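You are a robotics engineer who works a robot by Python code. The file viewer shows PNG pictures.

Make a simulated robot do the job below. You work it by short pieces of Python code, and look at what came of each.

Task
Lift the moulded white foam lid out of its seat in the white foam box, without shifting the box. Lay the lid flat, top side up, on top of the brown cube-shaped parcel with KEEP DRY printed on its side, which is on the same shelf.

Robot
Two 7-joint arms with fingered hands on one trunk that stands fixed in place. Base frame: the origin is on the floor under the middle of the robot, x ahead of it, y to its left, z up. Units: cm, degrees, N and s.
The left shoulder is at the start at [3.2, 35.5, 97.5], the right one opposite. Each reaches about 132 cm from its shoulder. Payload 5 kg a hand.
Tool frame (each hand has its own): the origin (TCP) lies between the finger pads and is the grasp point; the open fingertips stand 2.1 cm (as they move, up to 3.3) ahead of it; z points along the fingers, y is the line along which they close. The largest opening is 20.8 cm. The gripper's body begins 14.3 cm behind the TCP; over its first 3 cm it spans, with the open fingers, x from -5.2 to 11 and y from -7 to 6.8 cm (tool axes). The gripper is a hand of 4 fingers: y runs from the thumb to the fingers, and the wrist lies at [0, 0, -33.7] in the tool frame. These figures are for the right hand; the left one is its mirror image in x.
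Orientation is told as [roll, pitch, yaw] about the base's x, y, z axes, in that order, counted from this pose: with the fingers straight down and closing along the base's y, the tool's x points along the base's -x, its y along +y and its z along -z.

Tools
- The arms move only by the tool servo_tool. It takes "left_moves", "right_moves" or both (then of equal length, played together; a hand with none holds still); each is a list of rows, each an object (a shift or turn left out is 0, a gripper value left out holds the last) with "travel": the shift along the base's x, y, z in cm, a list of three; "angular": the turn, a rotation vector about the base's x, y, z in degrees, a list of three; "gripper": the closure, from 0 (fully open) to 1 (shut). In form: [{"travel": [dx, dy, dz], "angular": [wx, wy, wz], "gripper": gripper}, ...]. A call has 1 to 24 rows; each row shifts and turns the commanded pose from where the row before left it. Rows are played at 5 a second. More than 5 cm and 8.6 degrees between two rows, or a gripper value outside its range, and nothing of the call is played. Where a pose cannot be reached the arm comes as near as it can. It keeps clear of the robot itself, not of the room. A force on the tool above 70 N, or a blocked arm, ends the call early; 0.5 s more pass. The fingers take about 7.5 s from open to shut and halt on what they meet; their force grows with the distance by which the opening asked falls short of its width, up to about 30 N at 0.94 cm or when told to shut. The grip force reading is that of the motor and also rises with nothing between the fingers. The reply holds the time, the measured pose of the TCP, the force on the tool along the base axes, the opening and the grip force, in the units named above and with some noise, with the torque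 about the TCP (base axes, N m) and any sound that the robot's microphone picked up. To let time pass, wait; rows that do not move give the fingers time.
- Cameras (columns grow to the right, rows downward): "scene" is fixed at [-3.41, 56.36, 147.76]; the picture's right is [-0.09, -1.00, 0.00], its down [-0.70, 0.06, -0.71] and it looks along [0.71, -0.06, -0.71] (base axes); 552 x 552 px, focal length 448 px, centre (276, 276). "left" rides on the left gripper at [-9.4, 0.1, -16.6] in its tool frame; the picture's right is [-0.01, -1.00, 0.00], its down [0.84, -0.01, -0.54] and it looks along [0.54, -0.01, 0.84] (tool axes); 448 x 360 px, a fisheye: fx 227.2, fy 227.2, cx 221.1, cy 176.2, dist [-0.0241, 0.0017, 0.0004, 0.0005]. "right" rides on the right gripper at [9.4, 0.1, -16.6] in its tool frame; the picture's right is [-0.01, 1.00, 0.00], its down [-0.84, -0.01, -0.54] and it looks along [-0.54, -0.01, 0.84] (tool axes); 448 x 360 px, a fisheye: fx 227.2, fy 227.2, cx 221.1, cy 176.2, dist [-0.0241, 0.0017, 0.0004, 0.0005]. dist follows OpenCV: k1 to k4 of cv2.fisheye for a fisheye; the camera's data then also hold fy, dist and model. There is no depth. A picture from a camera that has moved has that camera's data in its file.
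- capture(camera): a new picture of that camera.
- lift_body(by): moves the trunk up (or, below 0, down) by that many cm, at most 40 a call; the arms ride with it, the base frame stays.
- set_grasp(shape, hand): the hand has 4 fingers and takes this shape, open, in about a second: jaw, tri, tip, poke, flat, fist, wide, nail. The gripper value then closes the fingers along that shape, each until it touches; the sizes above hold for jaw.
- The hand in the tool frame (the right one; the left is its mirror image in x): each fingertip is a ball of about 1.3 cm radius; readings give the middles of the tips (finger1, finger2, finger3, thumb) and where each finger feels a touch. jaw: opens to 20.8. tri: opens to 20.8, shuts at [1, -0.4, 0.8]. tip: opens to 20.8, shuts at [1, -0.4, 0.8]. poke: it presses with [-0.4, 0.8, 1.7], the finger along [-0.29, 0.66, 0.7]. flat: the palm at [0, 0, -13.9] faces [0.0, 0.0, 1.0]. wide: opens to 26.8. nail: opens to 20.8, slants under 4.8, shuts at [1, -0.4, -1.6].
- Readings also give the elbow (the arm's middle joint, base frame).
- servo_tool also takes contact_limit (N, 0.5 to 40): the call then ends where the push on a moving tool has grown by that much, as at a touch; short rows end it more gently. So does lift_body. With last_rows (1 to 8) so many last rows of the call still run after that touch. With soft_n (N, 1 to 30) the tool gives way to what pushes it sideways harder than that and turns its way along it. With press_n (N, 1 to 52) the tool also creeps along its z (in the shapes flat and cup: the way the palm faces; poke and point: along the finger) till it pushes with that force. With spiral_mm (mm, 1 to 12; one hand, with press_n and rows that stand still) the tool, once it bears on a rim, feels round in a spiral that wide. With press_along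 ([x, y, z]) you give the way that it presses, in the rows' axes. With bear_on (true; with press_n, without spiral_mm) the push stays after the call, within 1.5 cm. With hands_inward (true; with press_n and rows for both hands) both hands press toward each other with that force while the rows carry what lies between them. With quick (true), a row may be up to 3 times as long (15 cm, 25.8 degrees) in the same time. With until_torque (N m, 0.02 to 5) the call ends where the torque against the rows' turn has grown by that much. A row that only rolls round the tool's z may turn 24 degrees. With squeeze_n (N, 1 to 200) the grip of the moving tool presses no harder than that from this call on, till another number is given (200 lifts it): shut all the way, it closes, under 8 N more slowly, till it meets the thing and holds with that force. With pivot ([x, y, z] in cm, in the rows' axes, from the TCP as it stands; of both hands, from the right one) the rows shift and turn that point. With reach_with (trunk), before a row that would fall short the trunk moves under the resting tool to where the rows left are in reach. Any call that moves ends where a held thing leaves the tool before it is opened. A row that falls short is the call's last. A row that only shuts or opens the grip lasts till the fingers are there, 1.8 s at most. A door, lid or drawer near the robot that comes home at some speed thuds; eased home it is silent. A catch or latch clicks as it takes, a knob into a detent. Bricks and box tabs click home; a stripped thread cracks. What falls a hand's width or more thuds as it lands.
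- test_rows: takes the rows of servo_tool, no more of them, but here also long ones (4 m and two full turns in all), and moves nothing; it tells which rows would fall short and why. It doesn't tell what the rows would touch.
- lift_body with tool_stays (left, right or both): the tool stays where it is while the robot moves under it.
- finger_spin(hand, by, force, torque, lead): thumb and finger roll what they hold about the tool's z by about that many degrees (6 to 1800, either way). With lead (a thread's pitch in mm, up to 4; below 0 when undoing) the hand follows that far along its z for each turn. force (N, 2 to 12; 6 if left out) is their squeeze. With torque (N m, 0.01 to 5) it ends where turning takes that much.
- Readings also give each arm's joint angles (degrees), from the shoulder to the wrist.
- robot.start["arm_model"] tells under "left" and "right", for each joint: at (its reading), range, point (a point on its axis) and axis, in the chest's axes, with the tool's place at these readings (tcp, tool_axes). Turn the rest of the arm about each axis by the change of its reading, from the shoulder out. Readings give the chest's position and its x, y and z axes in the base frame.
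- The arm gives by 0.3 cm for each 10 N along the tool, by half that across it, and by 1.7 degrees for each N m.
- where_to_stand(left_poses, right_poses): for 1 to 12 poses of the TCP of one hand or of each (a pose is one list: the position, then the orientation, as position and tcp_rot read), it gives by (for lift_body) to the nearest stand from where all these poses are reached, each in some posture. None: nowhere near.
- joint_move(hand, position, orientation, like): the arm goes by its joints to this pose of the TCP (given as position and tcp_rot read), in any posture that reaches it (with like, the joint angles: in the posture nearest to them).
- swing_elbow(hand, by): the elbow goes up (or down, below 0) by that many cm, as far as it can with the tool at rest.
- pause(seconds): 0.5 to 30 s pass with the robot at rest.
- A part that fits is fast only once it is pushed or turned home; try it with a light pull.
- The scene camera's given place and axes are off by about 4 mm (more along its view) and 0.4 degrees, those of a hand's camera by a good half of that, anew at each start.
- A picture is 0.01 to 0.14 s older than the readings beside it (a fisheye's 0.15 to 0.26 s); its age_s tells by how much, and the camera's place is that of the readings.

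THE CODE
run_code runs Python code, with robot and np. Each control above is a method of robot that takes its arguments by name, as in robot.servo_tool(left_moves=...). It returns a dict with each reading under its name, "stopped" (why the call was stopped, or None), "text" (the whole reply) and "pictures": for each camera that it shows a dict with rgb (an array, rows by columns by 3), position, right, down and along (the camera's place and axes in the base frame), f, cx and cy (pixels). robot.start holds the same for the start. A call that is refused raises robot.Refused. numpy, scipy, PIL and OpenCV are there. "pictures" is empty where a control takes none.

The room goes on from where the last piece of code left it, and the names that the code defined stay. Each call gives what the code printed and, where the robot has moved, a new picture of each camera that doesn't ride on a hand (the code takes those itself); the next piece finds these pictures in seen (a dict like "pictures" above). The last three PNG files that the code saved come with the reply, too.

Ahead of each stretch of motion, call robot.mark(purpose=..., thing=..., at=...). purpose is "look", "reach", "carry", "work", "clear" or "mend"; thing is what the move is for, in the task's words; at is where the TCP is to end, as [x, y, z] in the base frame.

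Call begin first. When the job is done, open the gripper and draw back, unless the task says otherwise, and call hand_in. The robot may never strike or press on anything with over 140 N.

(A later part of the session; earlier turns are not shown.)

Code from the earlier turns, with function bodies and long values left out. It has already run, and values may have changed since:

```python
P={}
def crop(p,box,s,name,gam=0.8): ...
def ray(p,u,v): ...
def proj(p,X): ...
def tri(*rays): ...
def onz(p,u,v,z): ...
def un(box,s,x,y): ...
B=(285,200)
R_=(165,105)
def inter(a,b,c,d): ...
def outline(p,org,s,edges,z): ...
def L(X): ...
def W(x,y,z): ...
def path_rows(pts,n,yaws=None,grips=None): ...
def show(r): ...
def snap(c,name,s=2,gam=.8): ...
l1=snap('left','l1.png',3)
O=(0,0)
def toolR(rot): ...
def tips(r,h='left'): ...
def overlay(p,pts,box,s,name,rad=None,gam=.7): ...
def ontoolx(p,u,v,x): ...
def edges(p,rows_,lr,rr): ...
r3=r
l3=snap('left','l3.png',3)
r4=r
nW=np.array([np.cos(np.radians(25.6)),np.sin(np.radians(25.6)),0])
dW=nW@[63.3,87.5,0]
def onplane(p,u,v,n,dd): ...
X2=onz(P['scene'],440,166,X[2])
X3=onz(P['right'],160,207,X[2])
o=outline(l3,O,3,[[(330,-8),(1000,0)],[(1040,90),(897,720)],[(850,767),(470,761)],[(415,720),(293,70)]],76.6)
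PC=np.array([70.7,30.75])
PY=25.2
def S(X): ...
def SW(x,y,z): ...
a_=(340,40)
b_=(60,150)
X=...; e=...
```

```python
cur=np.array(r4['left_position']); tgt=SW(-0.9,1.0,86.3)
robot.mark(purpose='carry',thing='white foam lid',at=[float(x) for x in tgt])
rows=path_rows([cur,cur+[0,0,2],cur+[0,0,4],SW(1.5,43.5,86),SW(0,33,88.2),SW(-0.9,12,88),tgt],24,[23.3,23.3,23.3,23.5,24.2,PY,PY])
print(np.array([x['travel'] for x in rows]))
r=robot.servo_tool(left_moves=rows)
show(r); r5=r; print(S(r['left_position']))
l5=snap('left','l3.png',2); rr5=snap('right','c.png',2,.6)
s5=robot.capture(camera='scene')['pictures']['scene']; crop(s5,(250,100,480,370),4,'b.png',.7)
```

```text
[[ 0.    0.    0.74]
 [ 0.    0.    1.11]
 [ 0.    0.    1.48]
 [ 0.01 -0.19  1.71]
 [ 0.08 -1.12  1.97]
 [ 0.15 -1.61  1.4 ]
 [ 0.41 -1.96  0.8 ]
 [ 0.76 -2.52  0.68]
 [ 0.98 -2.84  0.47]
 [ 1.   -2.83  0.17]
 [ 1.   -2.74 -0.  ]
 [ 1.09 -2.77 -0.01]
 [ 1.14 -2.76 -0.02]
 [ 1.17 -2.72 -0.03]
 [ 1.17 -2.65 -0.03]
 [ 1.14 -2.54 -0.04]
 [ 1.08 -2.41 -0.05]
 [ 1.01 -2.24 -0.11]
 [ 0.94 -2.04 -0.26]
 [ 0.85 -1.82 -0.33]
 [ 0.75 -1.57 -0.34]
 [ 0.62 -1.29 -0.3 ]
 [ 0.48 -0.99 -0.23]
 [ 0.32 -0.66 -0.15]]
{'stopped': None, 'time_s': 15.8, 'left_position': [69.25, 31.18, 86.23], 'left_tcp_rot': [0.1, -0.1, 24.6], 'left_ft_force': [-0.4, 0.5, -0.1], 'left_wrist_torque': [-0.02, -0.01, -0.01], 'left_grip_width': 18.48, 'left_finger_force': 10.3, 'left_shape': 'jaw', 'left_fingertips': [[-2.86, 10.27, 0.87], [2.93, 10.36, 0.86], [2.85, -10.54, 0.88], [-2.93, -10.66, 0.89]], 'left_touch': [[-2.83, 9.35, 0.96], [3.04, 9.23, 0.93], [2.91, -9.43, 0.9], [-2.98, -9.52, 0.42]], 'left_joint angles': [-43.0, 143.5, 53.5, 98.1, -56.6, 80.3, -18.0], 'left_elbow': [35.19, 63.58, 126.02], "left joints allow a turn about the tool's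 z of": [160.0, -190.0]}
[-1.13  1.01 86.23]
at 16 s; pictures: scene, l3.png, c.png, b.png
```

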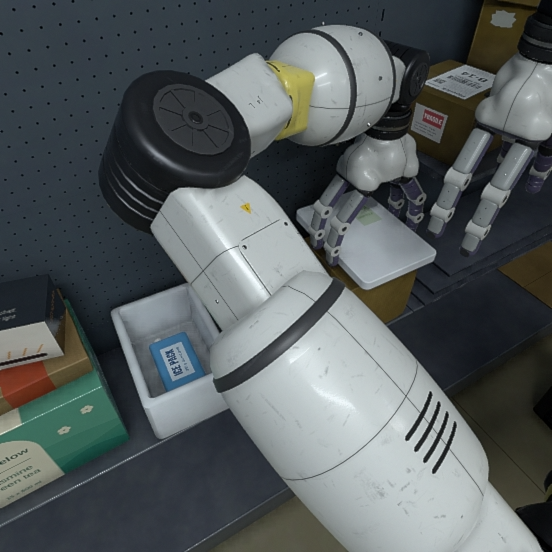

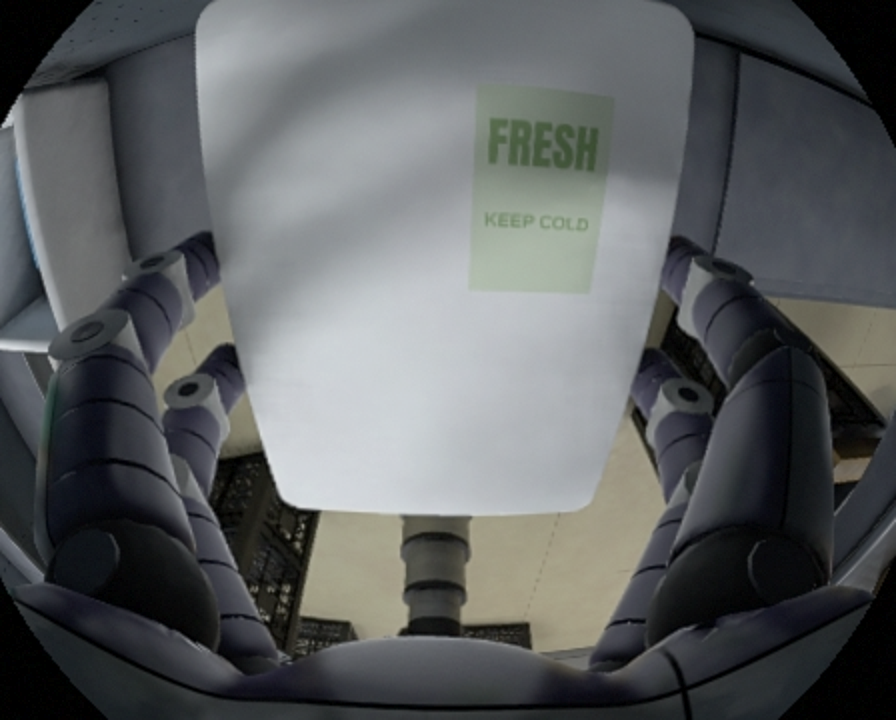

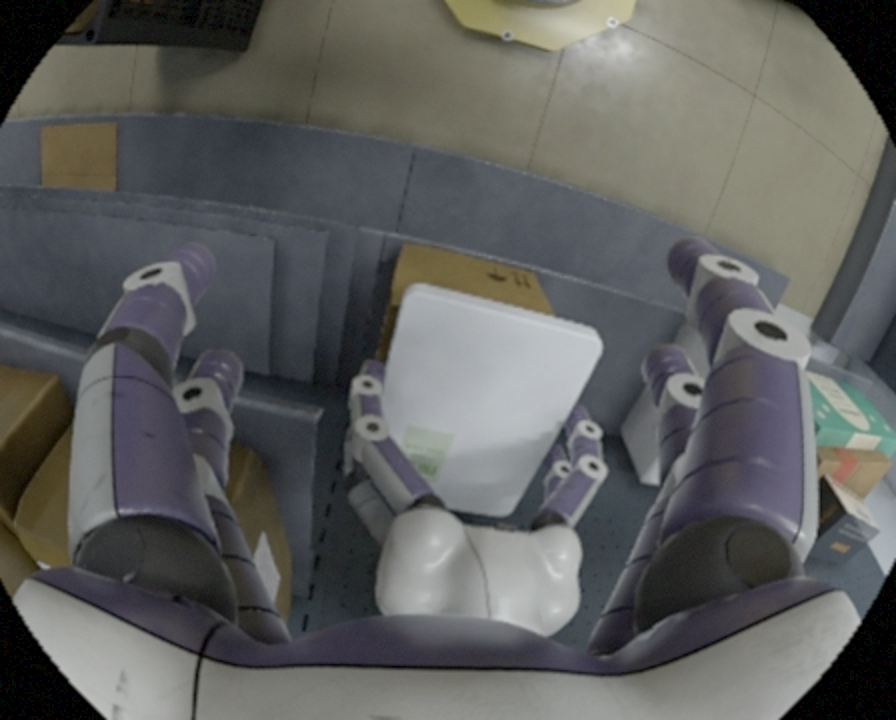

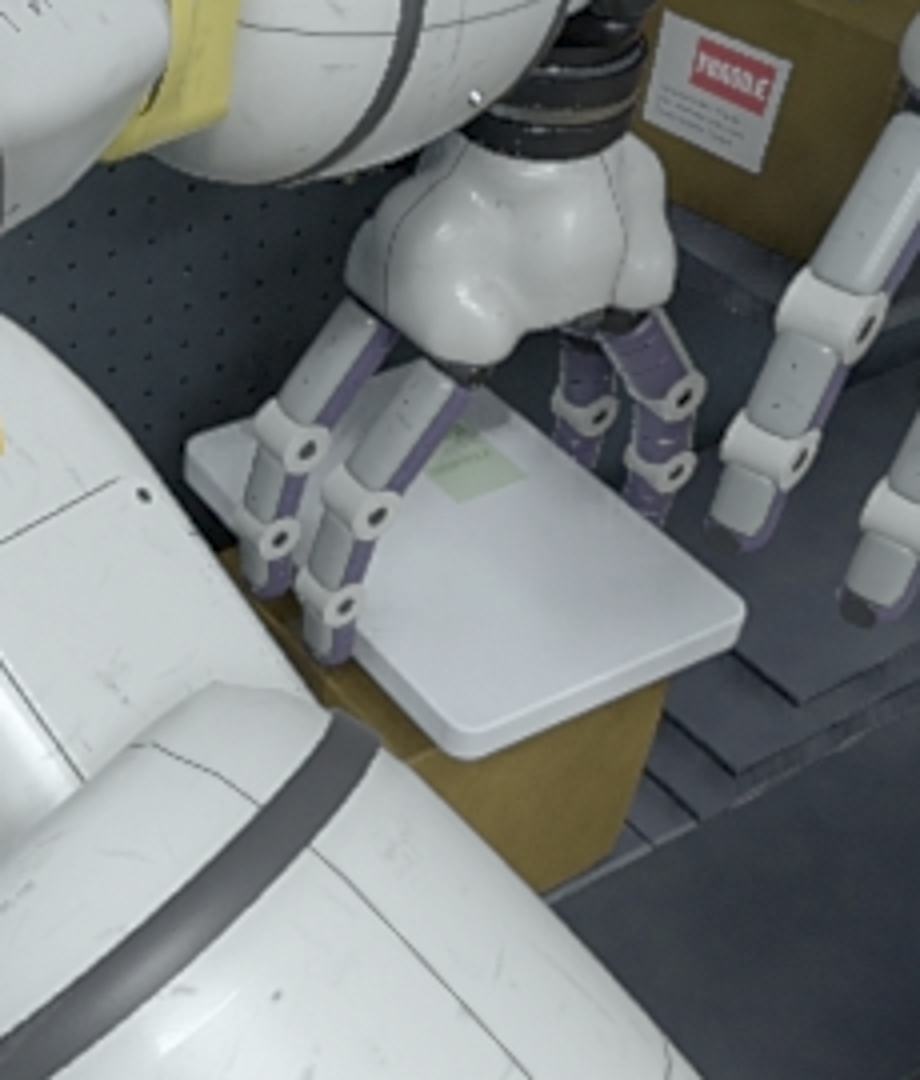

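```python
cur=np.array(r5['left_position']); tgt=SW(-0.85,0.3,83.3)
robot.mark(purpose='carry',thing='white foam lid',at=[float(x) for x in tgt])
d=(tgt-cur)/4
rows=[{'travel':[float(d[0]),float(d[1]),-0.45]} for _ in range(4)]+[{'travel':[0,0,-0.2]} for _ in range(14)]
r=robot.servo_tool(left_moves=rows,contact_limit=2.5)
show(r); r6=r; print(S(r['left_position']))
l6=snap('left','l3.png',2); rr6=snap('right','c.png',2,.6)
s6=robot.capture(camera='scene')['pictures']['scene']; crop(s6,(250,100,480,370),4,'b.png',.7)
```

```text
{'stopped': "stopped in row 14 (left hand): the force on the tool changed by as much as was asked; the commanded pose now lies on the row's line, as far along as the tool got", 'time_s': 19.1, 'left_position': [69.87, 30.63, 82.74], 'left_tcp_rot': [-0.1, -0.1, 24.6], 'left_ft_force': [0.4, -0.5, 0.7], 'left_wrist_torque': [-0.04, -0.01, 0.01], 'left_grip_width': 18.48, 'left_finger_force': 10.0, 'left_shape': 'jaw', 'left_fingertips': [[-2.86, 10.27, 0.87], [2.93, 10.36, 0.86], [2.85, -10.54, 0.88], [-2.93, -10.66, 0.89]], 'left_touch': [[-2.9, 9.35, 0.92], [3.0, 9.29, 0.88], [2.93, -9.47, 0.85], [-3.04, -9.43, 0.37]], 'left_joint angles': [-45.4, 143.9, 53.2, 98.8, -58.3, 77.7, -17.1], 'left_elbow': [36.74, 63.35, 124.68], "left joints allow a turn about the tool's z of": [160.0, -190.0]}
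[-0.8   0.24 82.74]
at 19 s; pictures: scene, l3.png, c.png, b.png
```

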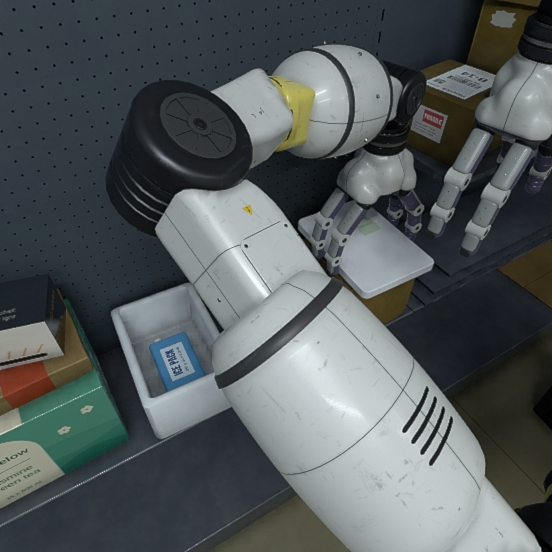

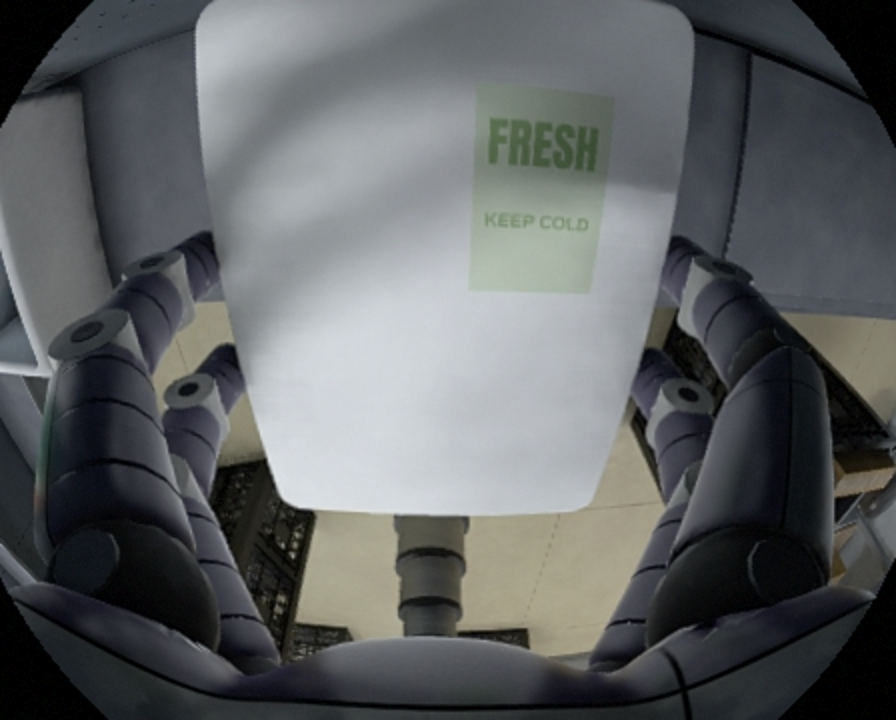

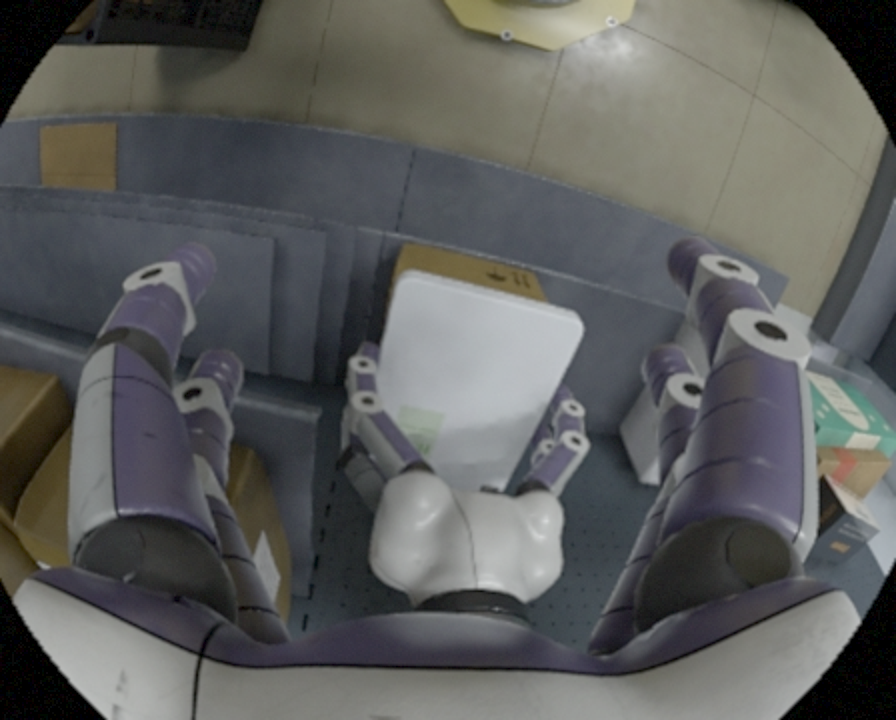

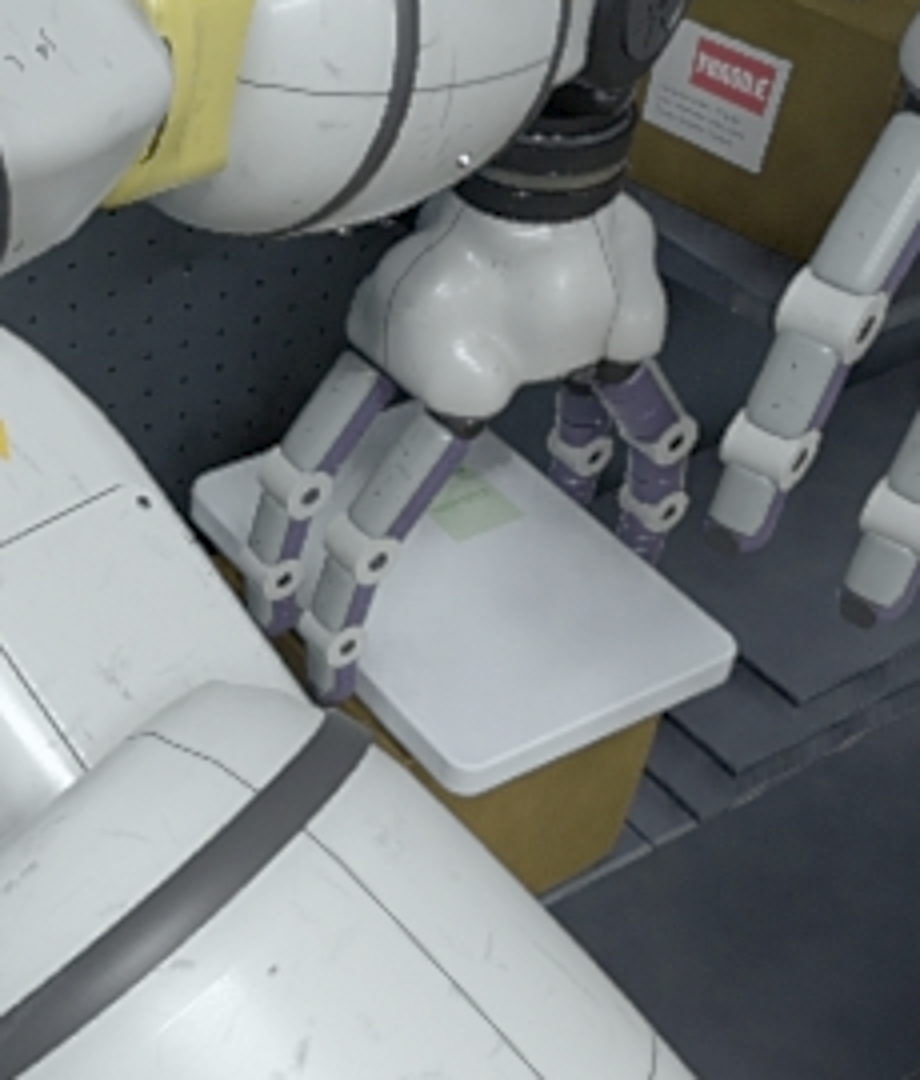

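```python
cur=np.array(r6['left_position']); tgt=SW(-3,12,98)
rows=path_rows([cur,SW(-0.8,0.3,84.3),SW(-0.8,0.6,86),SW(-1.5,4,90.5),tgt],13)
t=robot.test_rows(left_moves=rows); print(t['text'])
assert 'every row is in reach' in t['text']
robot.mark(purpose='clear',thing='white foam lid',at=[float(x) for x in tgt])
r=robot.servo_tool(left_moves=[{'gripper':0.0}]); show(r)
if r['left_grip_width']>20.3:
    r=robot.servo_tool(left_moves=rows); print(r['text']); print(S(r['left_position']))
l7=snap('left','l3.png',2); rr7=snap('right','c.png',2,.6)
s7=snap('scene','b.png',2)
```

```text
every row is in reach
left fingertips at the last pose, as now bent (base frame): [[61.2, 51.0, 97.2], [55.9, 48.6, 97.2], [64.7, 29.7, 97.2], [70.0, 32.0, 97.2]]
{'stopped': None, 'time_s': 20.2, 'left_position': [69.88, 30.63, 82.73], 'left_tcp_rot': [-0.1, -0.1, 24.6], 'left_ft_force': [0.5, 1.3, 0.5], 'left_mean force': [-0.26, 0.08, 0.24], 'left_wrist_torque': [0.0, -0.01, -0.04], 'left_grip_width': 20.78, 'left_finger_force': 0.2, 'left_shape': 'jaw', 'left_fingertips': [[-2.83, 11.66, 0.88], [2.9, 11.73, 0.88], [2.89, -11.66, 0.78], [-2.89, -11.75, 0.96]], 'left_joint angles': [-45.4, 143.9, 53.2, 98.8, -58.3, 77.7, -17.1], 'left_elbow': [36.47, 63.08, 124.4], "left joints allow a turn about the tool's z of": [160.0, -190.0]}
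time_s: 23.2
left_position: [62.92, 40.52, 98.01]
left_tcp_rot: [-0.3, -0.1, 24.6]
left_ft_force: [-0.9, 0.6, 0.3]
left_wrist_torque: [-0.04, 0.01, 0.0]
left_grip_width: 20.78
left_finger_force: 0.0
left_shape: jaw
left_fingertips: [[-2.83, 11.66, 0.88], [2.9, 11.73, 0.88], [2.89, -11.66, 0.78], [-2.89, -11.75, 0.96]]
left_joint angles: [-34.3, 132.7, 57.8, 99.9, -55.6, 94.3, -21.5]
left_elbow: [27.06, 70.67, 125.71]
right_position: [54.83, 15.74, 103.61]
right_tcp_rot: [0.1, 0.0, 39.9]
right_ft_force: [0.3, -0.9, -0.6]
right_wrist_torque: [-0.02, -0.01, 0.01]
right_grip_width: 20.78
right_finger_force: 0.0
right_shape: jaw
right_fingertips: [[2.95, 11.57, 0.95], [-2.9, 11.58, 0.96], [-2.88, -11.61, 0.95], [2.85, -11.76, 0.79]]
right_joint angles: [120.4, -4.2, -76.7, 73.7, -65.4, 107.1, 134.9]
right_elbow: [47.53, -28.31, 121.75]
left joints allow a turn about the tool's z of: [160.0, -200.0]
trunk travel left (down, up): [-35.4, 26.7]
chest position: [1.0, -0.02, 97.66]
chest axes: [[0.9989, 0.0, -0.0459], [0.0, 1.0, -0.0001], [0.0459, 0.0001, 0.9989]]
[-2.88 12.15 98.01]
at 23 s; pictures: scene, l3.png, c.png, b.png
```

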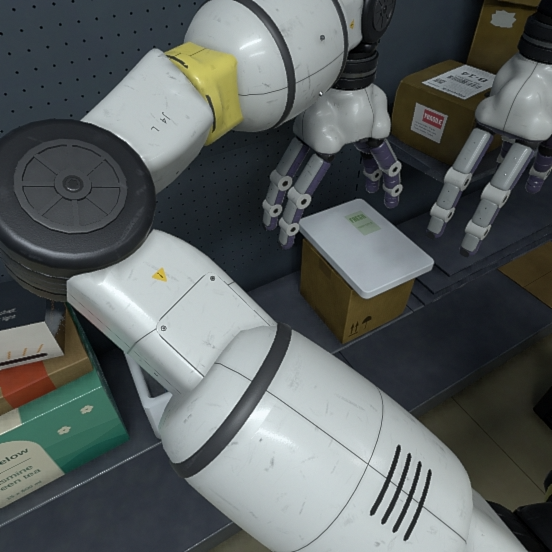

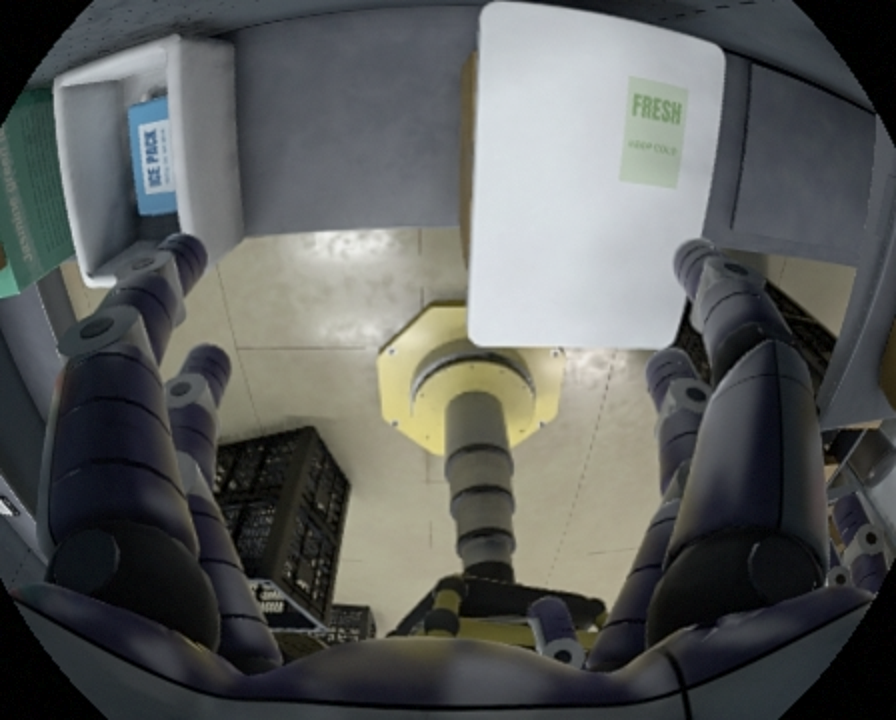

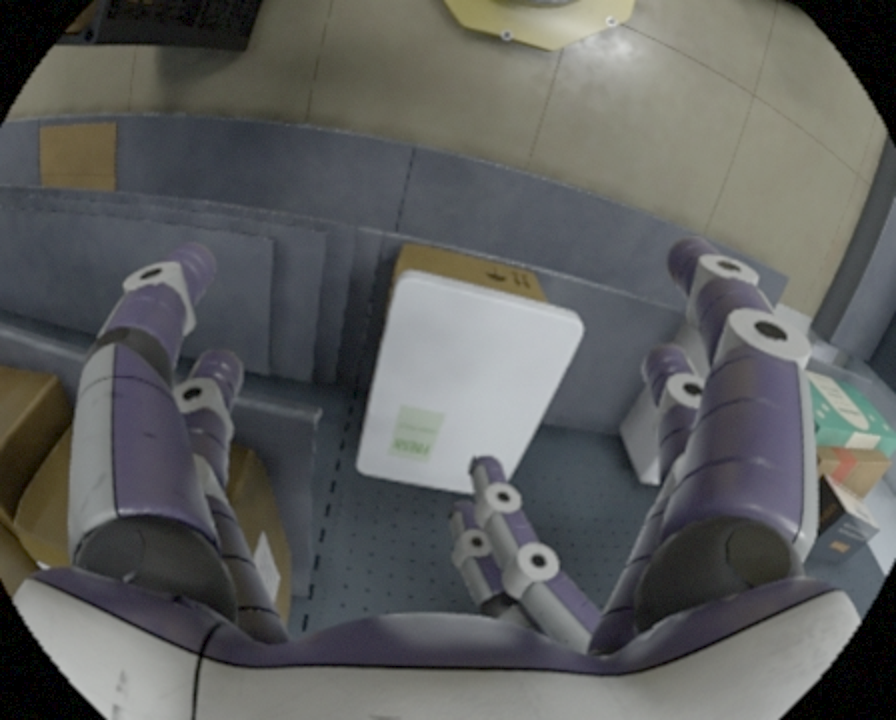

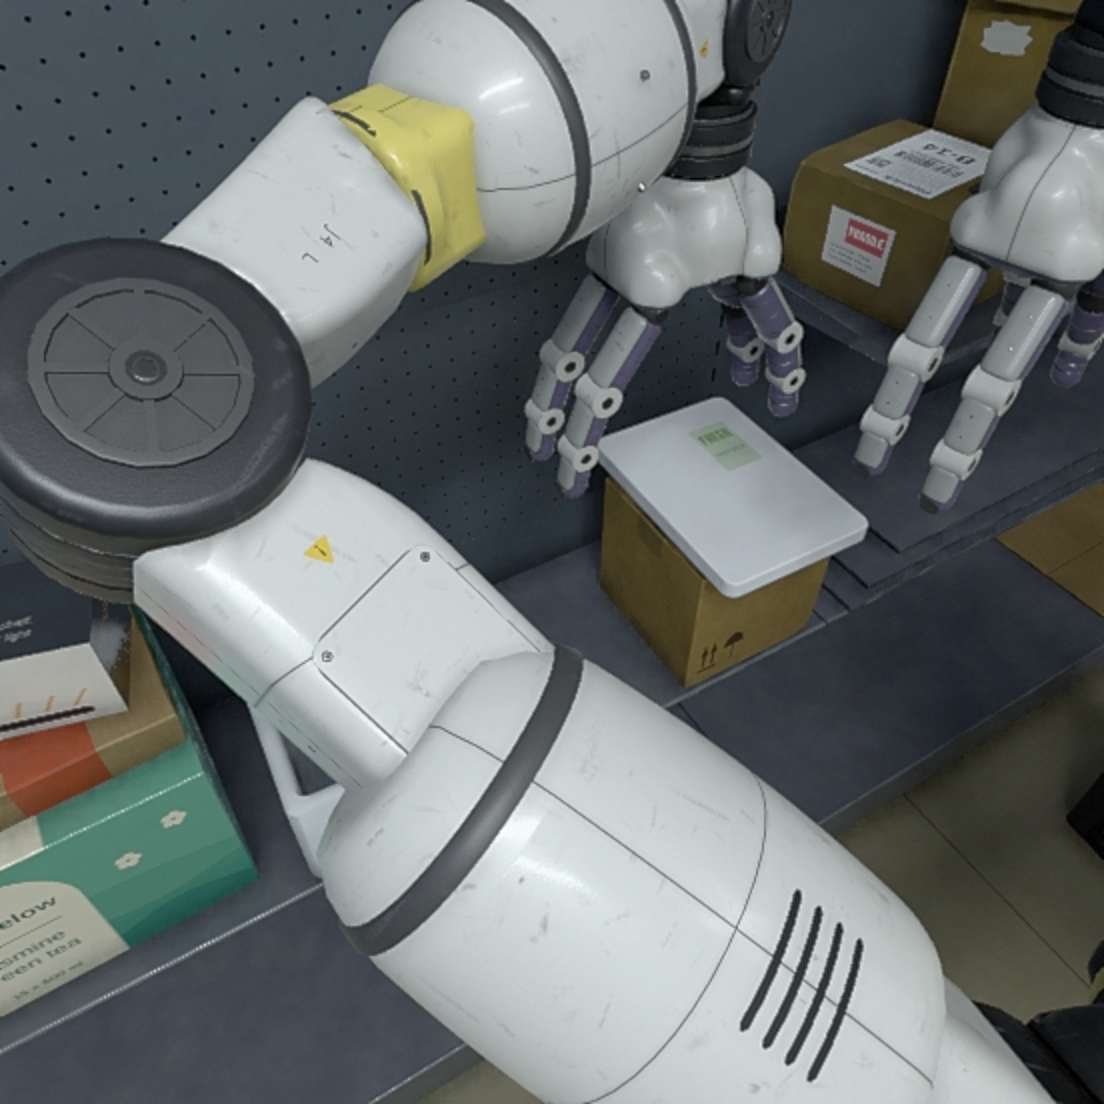

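Request:
hand_in()

```text
Handed in.
```

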